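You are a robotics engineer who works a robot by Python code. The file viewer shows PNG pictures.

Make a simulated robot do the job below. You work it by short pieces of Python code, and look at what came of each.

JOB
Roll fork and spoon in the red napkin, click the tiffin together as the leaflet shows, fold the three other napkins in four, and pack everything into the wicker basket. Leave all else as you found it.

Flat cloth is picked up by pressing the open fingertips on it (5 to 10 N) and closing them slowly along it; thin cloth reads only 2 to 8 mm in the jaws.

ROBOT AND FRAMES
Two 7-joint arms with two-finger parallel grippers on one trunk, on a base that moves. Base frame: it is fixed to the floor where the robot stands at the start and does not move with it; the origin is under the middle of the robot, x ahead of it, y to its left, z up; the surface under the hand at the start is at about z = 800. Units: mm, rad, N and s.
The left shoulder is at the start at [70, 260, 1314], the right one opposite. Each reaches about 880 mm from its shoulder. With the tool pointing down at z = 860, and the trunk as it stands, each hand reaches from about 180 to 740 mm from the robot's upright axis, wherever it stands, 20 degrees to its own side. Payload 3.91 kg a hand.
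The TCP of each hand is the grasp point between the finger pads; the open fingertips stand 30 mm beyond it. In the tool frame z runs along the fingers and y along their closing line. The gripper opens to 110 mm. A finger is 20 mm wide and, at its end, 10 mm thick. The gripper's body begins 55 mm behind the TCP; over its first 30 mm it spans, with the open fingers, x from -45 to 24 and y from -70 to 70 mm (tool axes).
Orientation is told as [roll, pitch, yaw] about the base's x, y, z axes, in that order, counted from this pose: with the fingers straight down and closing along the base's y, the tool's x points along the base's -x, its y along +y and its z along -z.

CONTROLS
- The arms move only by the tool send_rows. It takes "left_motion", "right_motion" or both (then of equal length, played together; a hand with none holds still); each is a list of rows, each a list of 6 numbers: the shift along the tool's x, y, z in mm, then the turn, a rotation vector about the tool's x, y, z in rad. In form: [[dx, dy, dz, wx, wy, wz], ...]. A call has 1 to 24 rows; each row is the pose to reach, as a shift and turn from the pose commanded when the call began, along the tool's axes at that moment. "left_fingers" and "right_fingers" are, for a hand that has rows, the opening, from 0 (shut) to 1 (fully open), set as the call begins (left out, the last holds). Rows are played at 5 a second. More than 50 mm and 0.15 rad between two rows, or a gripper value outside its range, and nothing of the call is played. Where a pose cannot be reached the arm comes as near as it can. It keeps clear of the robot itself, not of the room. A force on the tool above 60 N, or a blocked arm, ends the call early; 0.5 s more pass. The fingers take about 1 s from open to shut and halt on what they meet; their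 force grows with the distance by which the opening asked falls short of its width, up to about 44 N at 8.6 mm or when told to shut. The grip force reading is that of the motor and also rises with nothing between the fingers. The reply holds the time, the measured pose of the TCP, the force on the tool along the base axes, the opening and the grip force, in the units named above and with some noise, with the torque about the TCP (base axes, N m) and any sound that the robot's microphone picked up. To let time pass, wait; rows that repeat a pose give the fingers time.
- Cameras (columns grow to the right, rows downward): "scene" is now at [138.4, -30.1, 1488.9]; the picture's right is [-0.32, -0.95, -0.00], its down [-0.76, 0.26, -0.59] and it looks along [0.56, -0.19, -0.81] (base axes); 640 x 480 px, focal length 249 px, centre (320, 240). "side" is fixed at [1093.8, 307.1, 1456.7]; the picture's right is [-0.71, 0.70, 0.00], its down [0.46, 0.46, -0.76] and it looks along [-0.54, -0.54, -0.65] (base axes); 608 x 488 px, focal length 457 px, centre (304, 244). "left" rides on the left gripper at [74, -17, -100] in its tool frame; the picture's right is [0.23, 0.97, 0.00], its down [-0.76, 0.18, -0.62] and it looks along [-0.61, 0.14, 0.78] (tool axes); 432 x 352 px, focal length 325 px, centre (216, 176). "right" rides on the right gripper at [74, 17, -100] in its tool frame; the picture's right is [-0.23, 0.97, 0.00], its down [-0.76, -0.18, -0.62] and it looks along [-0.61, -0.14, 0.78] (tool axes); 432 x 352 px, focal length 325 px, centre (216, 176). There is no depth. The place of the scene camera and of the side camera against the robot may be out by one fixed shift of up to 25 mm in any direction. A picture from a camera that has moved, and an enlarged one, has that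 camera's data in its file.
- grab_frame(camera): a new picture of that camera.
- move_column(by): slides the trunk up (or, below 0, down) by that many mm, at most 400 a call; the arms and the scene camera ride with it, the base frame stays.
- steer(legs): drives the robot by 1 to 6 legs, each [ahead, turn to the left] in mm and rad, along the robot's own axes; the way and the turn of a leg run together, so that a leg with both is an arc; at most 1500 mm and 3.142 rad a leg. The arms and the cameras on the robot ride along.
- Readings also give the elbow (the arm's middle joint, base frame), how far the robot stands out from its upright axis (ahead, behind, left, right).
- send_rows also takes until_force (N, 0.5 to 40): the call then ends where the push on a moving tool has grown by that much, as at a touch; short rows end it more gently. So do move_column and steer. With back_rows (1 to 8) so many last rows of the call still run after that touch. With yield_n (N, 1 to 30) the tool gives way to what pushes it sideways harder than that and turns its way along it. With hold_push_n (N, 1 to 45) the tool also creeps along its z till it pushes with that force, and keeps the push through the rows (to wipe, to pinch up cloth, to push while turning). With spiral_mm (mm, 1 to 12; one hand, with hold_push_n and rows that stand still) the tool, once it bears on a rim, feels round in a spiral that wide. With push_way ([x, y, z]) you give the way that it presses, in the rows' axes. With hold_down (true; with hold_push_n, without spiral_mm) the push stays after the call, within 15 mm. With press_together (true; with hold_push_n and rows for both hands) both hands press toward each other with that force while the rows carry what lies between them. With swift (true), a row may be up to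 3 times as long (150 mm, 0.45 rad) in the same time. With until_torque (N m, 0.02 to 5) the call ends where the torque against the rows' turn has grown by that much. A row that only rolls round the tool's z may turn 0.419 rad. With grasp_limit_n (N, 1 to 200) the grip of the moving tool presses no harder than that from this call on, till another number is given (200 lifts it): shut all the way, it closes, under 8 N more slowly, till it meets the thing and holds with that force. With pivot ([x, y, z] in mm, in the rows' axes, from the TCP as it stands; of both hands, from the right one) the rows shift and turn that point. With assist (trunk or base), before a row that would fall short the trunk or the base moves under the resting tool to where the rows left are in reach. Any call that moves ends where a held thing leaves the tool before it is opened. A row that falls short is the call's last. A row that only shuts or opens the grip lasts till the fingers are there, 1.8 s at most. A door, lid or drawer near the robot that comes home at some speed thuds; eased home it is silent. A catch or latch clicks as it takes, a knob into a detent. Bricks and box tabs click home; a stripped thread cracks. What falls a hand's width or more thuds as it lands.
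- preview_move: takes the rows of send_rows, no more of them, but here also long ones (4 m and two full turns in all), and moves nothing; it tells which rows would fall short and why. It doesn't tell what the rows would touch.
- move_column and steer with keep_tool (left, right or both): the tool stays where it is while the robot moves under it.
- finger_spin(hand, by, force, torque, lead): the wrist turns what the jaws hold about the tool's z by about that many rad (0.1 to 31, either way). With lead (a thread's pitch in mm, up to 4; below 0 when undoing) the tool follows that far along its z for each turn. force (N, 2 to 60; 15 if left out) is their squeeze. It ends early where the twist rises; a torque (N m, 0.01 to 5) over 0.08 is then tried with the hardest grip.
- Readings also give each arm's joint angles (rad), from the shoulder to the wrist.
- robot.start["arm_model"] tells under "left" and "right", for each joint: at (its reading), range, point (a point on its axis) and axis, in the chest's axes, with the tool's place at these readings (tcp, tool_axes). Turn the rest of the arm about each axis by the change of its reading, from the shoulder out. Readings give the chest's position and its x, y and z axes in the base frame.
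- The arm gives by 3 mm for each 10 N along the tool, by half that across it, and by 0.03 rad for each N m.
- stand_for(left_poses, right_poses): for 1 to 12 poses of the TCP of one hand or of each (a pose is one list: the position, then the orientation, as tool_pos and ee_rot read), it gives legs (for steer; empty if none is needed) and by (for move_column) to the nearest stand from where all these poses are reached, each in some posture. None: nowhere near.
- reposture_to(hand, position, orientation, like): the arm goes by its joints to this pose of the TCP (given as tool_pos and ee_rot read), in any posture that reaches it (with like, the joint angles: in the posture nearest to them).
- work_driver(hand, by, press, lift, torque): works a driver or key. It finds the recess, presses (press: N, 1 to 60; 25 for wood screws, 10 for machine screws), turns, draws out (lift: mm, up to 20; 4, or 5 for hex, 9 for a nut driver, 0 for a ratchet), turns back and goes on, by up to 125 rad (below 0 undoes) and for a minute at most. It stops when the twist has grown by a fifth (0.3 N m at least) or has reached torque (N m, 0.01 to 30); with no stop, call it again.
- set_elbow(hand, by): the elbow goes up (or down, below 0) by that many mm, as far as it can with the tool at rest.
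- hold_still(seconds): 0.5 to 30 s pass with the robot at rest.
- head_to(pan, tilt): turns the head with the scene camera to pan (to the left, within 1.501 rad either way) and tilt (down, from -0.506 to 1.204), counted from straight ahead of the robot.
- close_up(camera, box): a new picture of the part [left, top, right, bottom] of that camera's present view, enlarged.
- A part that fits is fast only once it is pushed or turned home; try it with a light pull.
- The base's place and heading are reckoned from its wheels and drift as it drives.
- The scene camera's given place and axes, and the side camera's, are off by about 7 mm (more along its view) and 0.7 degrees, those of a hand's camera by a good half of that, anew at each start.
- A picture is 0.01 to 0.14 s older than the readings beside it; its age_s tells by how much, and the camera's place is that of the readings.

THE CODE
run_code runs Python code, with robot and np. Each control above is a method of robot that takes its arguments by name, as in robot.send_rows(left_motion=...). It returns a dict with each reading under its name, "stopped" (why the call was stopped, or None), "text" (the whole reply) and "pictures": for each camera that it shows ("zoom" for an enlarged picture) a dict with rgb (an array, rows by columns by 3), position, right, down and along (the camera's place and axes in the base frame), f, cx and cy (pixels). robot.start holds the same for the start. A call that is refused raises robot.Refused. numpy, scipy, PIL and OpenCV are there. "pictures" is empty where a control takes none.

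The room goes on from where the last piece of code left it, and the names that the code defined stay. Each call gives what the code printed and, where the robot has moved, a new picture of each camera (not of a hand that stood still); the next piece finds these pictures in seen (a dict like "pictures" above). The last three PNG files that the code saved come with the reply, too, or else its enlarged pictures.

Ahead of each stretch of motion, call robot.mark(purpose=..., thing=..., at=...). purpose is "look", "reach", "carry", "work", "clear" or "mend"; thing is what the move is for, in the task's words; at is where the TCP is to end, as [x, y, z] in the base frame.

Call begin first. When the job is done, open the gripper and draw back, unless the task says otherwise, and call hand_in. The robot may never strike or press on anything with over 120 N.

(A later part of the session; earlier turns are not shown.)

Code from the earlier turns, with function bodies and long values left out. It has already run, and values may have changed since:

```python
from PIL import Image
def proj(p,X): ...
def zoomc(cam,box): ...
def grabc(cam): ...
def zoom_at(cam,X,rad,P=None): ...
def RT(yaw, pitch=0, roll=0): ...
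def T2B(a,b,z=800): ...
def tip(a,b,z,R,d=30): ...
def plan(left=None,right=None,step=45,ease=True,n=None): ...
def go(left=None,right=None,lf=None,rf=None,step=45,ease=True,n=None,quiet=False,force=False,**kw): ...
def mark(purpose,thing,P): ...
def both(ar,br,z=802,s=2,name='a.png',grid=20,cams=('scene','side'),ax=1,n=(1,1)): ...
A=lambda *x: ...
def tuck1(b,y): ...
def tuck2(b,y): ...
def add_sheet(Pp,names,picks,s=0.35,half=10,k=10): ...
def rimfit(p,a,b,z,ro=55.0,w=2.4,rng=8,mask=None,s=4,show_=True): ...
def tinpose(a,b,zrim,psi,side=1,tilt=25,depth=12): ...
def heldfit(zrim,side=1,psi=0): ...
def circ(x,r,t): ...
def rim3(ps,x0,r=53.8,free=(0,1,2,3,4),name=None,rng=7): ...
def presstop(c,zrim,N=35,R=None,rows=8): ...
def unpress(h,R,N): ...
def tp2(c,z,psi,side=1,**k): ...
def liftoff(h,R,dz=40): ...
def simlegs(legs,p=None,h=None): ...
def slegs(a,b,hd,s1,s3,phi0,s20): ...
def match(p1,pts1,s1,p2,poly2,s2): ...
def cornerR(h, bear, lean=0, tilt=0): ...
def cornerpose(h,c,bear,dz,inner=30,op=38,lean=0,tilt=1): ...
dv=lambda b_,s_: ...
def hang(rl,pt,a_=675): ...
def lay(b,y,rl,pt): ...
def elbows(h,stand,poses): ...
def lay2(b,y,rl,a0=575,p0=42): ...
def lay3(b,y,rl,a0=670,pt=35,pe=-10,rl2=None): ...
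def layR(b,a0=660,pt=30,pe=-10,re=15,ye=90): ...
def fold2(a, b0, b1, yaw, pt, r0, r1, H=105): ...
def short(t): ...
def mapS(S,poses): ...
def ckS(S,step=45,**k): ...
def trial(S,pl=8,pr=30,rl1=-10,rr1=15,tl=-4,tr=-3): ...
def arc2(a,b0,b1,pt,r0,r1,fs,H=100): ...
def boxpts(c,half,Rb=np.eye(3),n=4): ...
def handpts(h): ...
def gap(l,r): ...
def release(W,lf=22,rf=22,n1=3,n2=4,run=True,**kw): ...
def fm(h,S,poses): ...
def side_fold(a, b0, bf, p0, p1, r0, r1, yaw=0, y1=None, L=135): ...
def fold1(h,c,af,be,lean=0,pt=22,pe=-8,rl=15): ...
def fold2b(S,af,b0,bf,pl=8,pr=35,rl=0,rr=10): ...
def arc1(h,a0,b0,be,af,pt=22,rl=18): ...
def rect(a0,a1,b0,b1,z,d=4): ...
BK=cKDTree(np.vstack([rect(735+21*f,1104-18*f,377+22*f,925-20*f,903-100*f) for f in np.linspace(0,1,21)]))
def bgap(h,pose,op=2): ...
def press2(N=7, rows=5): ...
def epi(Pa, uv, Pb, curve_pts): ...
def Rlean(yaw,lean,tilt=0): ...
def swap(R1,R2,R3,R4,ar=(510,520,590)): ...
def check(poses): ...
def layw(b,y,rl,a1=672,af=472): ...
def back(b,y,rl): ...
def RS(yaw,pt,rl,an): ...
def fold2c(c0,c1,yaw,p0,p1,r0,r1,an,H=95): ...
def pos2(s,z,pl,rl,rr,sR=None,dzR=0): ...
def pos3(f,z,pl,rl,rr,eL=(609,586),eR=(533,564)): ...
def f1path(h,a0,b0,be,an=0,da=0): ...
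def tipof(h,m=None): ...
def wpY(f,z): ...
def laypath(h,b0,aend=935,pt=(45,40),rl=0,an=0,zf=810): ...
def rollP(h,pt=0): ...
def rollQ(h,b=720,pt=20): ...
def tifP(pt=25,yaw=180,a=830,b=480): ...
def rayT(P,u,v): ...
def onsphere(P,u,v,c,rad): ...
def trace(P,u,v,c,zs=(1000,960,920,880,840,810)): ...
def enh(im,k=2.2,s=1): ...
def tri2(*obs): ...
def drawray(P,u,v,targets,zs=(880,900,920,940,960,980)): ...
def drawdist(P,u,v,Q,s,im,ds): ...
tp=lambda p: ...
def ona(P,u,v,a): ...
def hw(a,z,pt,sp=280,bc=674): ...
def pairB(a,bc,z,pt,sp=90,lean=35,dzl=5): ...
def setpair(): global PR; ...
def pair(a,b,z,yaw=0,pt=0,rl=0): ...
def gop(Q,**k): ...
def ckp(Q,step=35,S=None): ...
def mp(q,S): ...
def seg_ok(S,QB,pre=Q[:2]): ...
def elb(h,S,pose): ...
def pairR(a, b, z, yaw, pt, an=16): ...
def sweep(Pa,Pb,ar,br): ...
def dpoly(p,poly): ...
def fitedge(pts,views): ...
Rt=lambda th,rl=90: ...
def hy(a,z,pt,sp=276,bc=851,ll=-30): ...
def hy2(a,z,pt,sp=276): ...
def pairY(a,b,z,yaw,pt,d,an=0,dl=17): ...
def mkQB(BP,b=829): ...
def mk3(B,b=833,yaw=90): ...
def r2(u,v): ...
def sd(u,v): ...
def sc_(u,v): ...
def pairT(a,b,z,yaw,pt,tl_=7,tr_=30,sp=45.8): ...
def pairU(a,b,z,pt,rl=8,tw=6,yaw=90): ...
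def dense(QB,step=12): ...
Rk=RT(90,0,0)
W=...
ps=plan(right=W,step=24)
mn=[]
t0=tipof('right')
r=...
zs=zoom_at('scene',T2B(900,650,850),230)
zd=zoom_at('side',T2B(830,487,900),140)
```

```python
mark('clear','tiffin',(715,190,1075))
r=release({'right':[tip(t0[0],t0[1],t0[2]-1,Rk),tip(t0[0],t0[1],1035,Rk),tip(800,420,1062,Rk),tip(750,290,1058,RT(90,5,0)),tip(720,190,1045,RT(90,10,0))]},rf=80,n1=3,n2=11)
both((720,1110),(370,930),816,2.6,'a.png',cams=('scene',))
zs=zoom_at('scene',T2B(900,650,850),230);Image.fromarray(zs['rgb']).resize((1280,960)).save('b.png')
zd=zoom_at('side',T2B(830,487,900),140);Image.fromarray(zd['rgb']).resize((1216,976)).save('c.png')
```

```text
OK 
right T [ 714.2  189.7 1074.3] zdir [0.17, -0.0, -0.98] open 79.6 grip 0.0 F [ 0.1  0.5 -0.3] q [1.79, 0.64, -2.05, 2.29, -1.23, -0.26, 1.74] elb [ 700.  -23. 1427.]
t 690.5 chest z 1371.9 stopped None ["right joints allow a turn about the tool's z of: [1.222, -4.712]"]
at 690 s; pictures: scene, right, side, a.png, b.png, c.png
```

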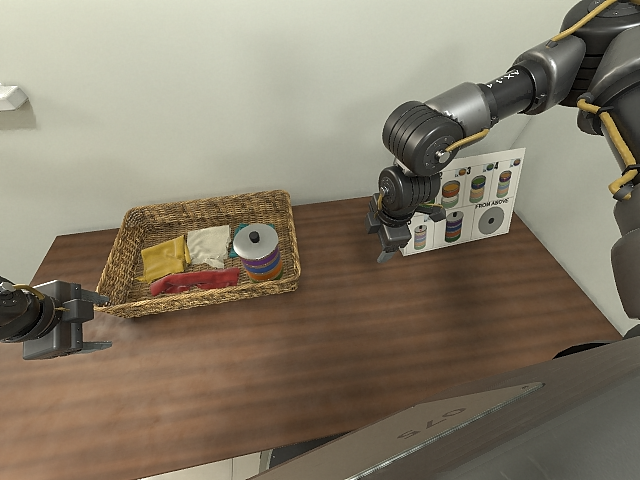

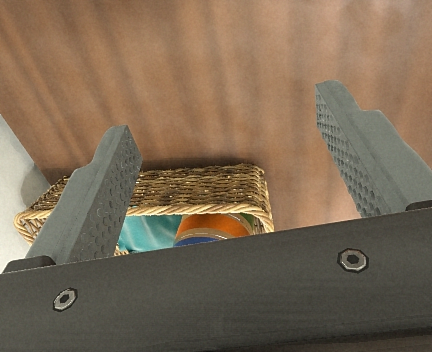

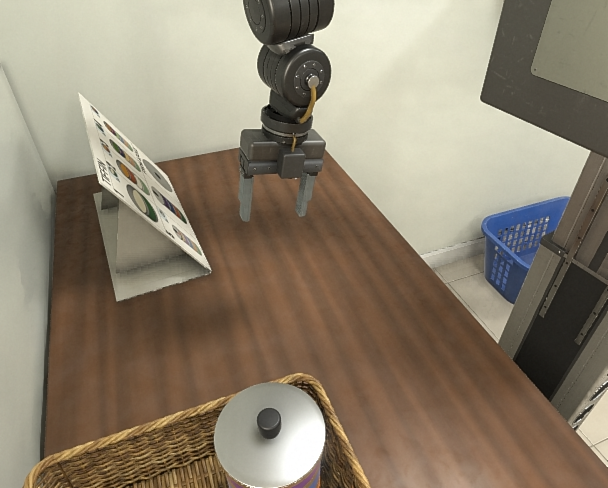

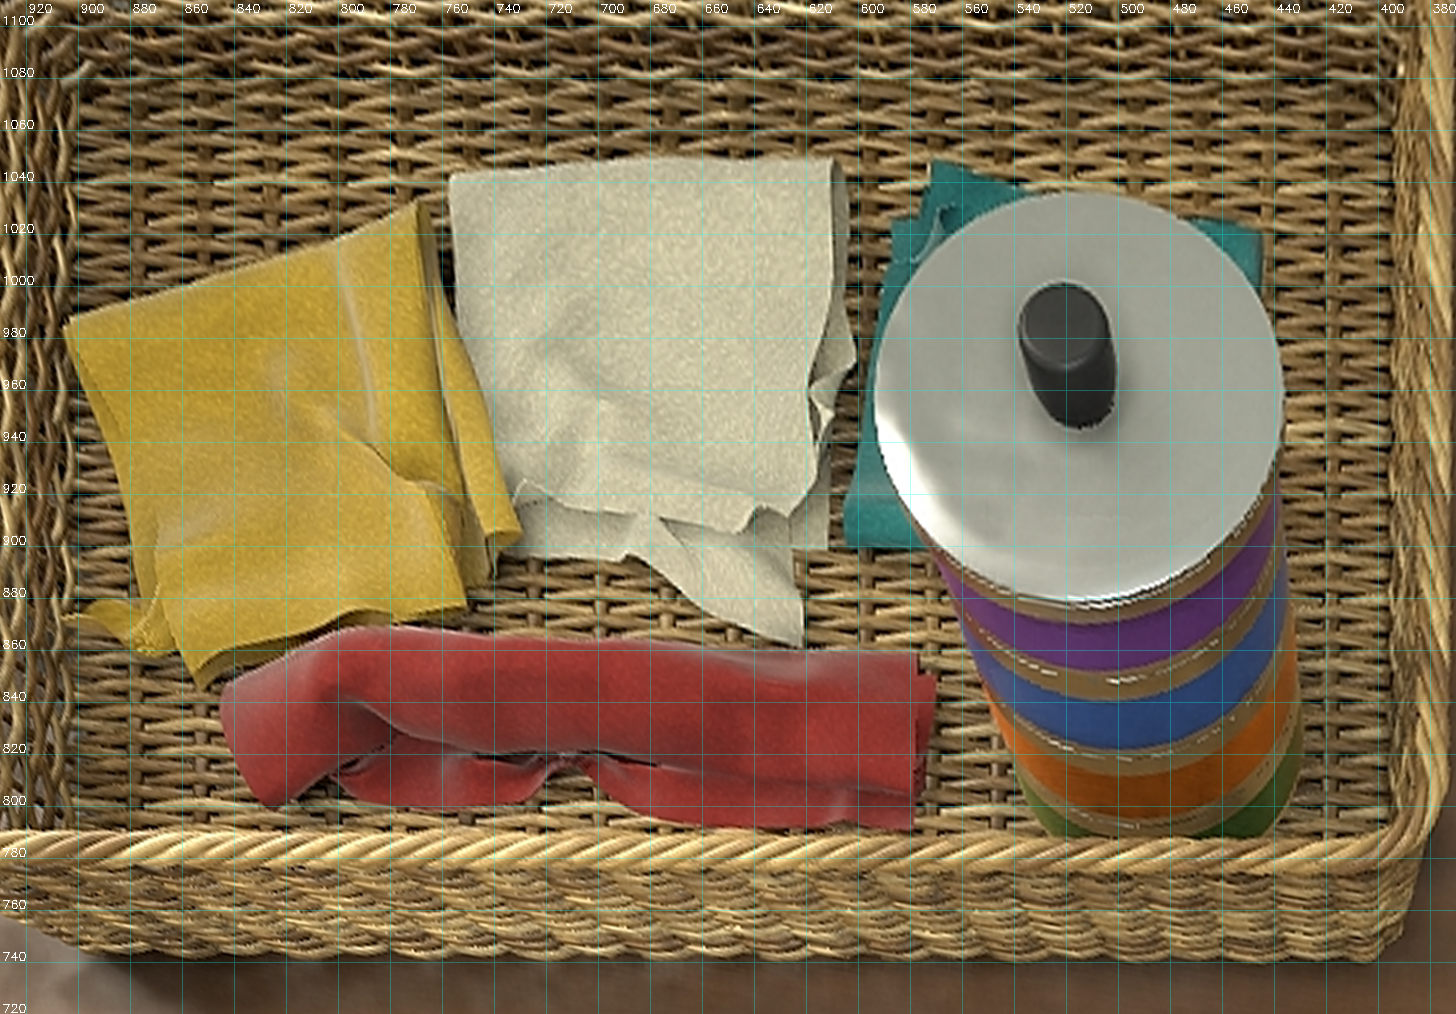

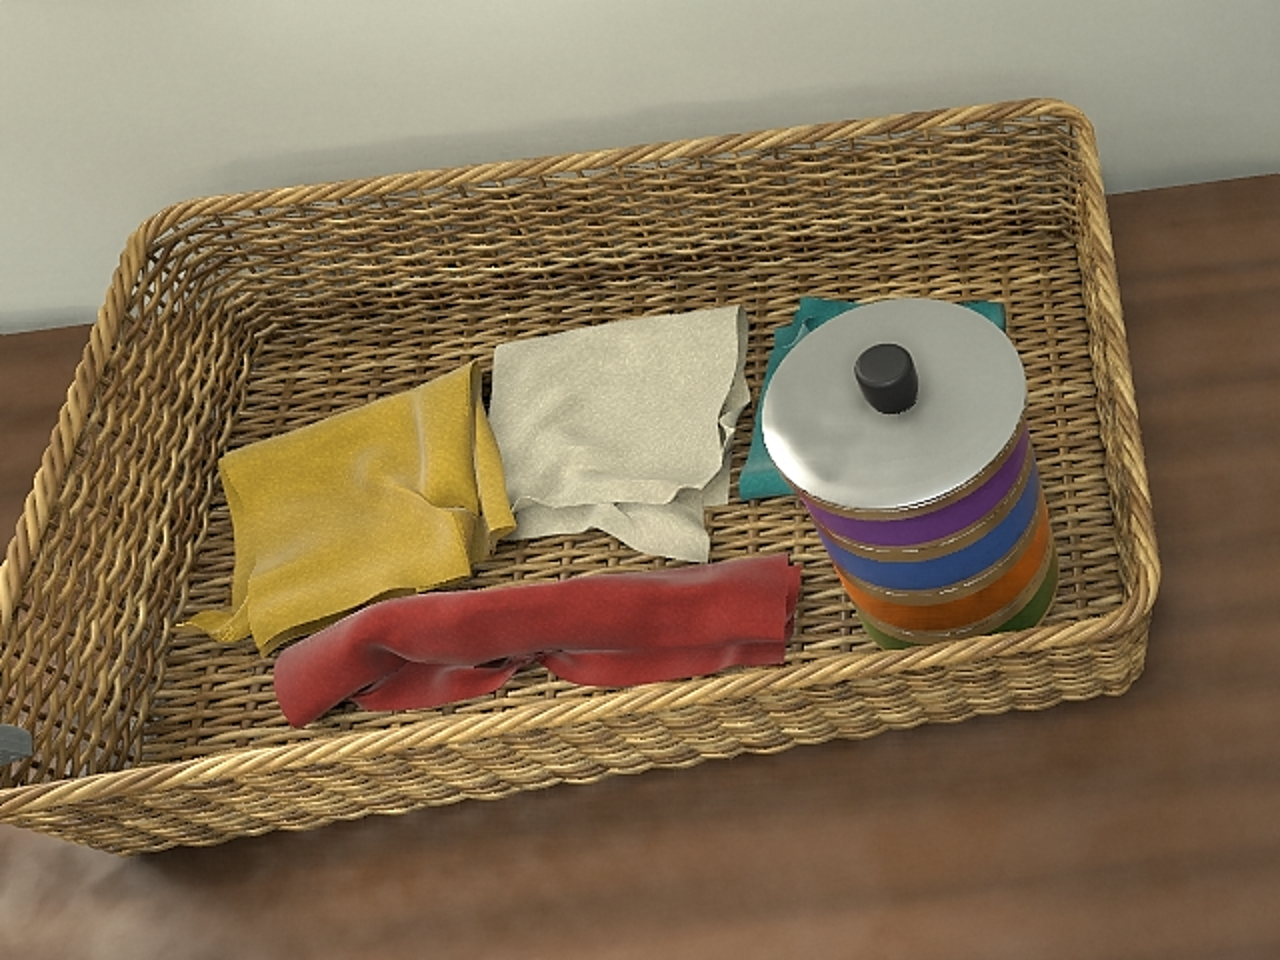

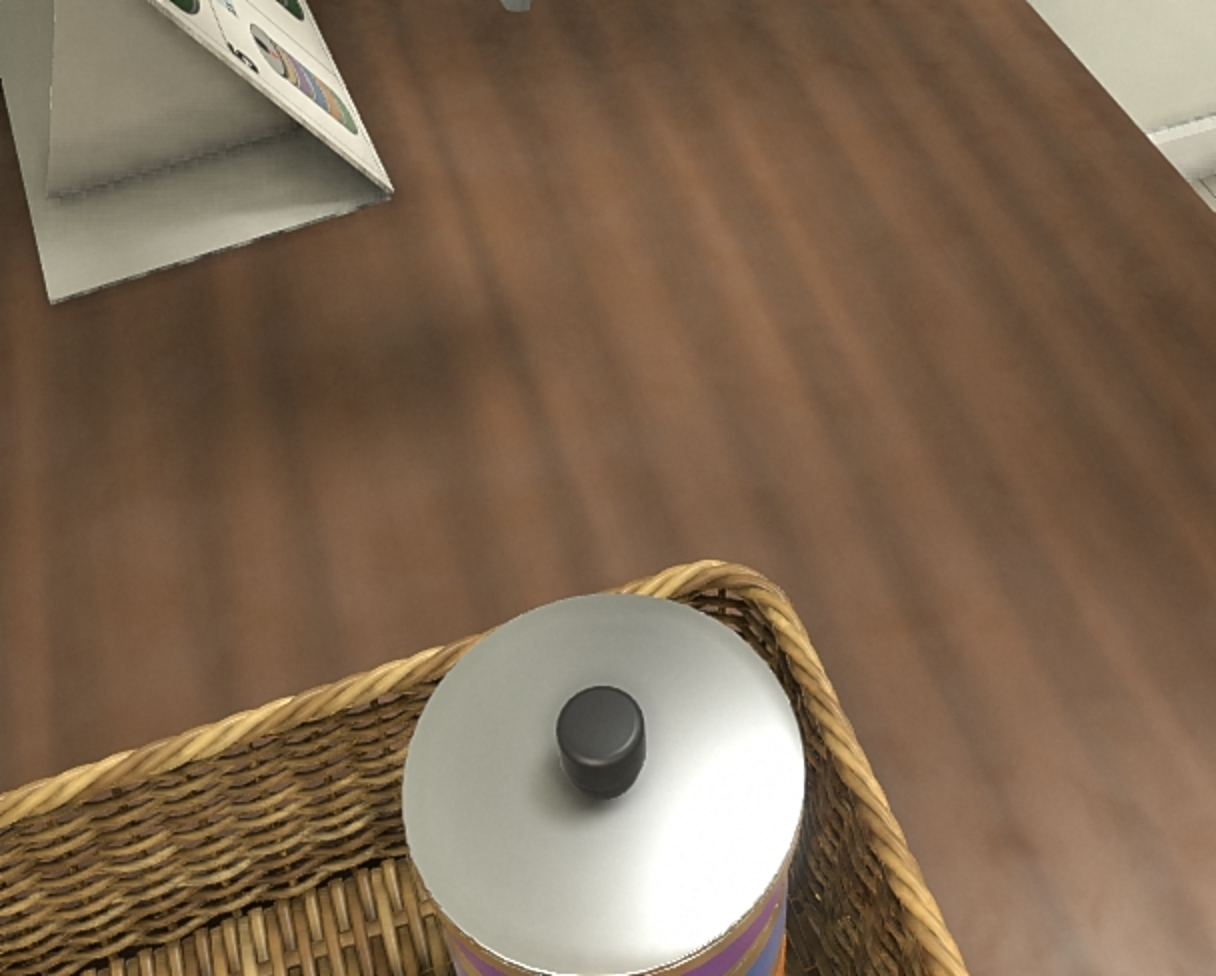

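```python
z1=zoom_at('scene',T2B(935,635,815),50);Image.fromarray(enh(z1['rgb'],2.2,2)).save('a.png')
z2=zoom_at('side',T2B(880,-190,930),200);Image.fromarray(z2['rgb']).resize((1216,976)).save('b.png')
L=grabc('left');print(proj(L,T2B(930,615,815)),proj(L,T2B(860,860,815)))
z3=zoomc('left',[270,20,432,200]);Image.fromarray(enh(z3['rgb'],1.8,2)).save('c.png')
```

```text
[302.  168.6] [375.7 -10.2]
at 690 s; pictures: a.png, b.png, c.png
```

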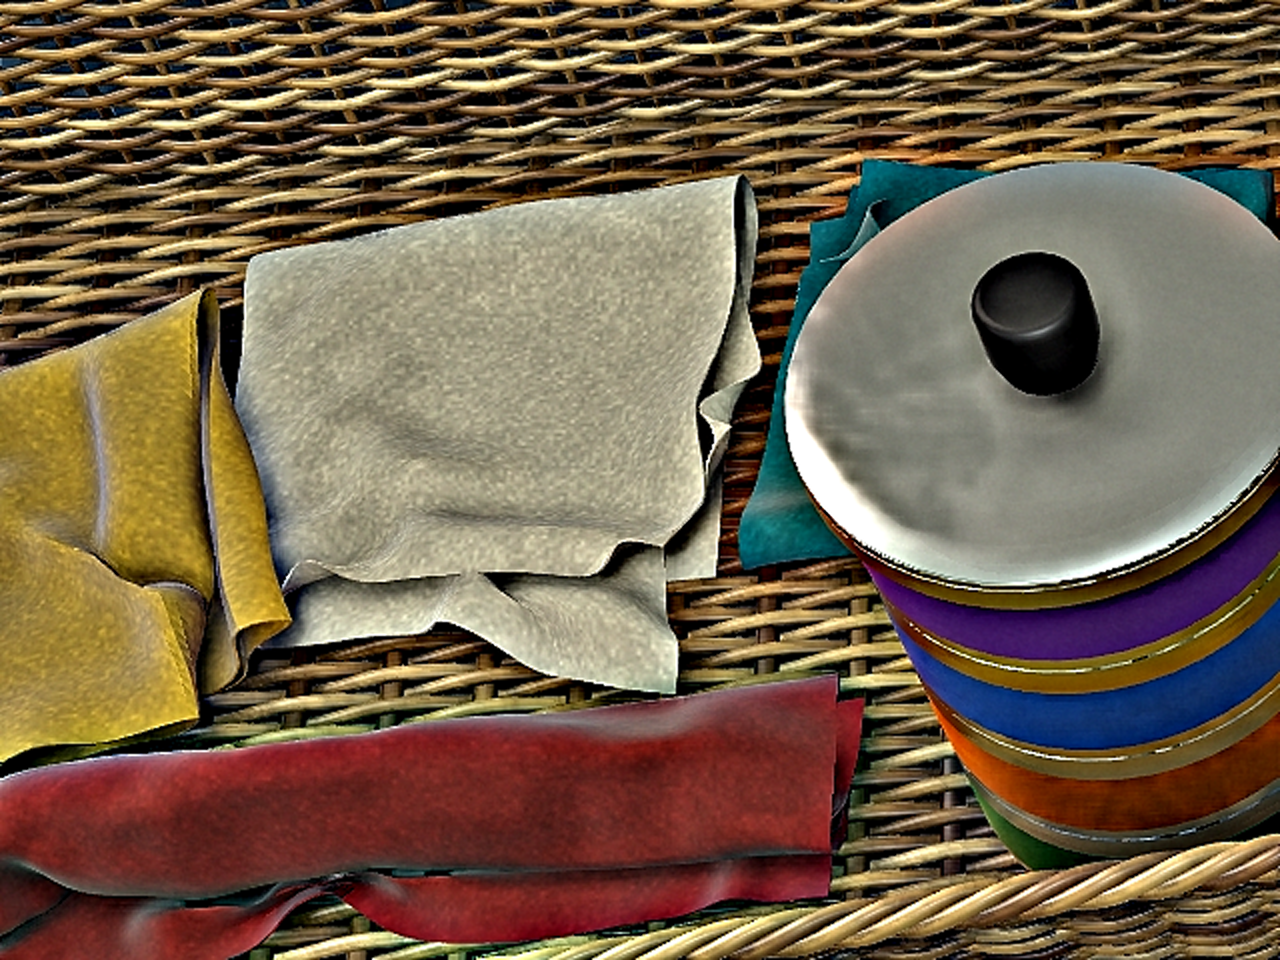

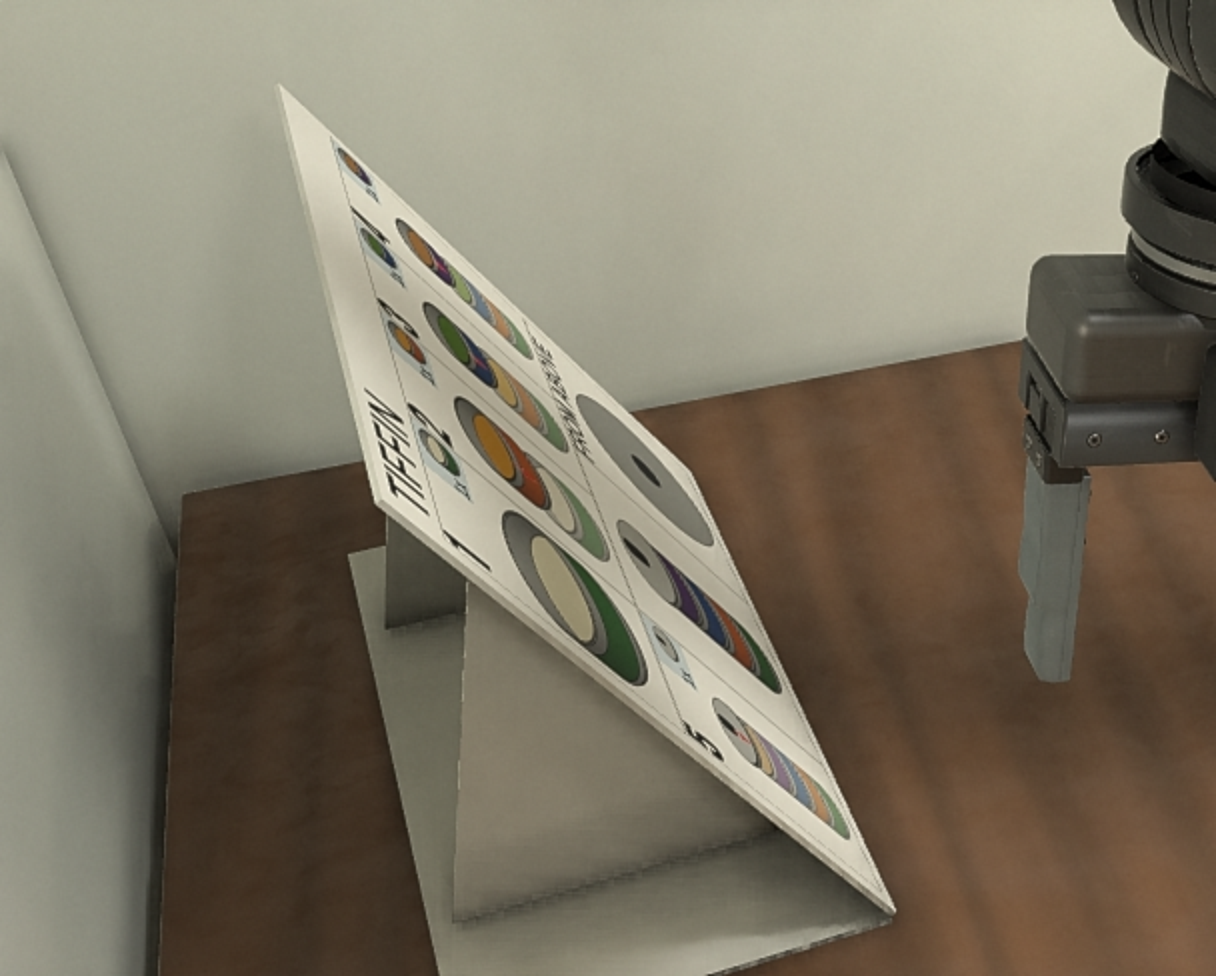

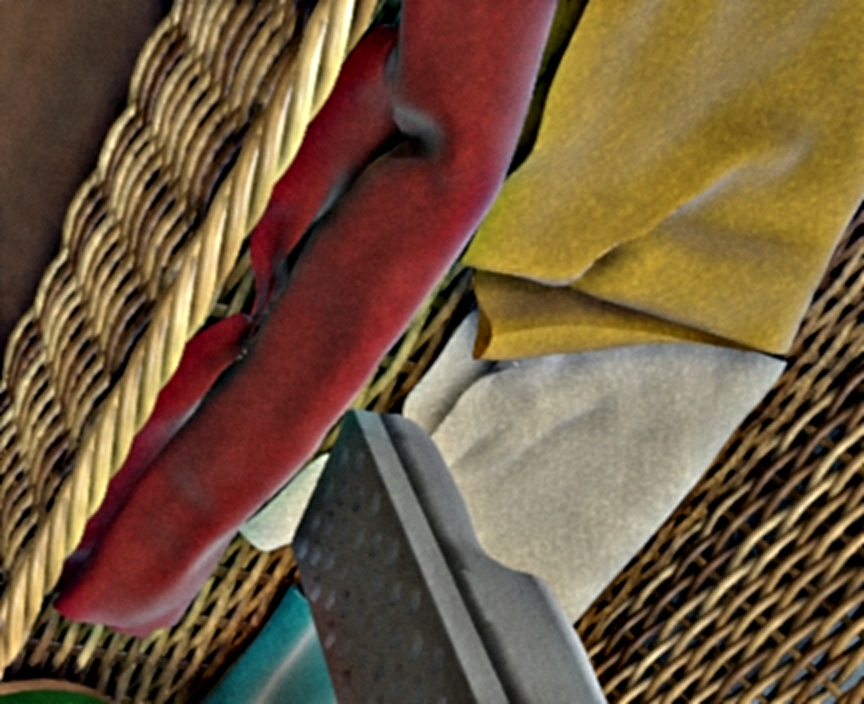

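Request:
hand_in()

```text
Handed in.
```

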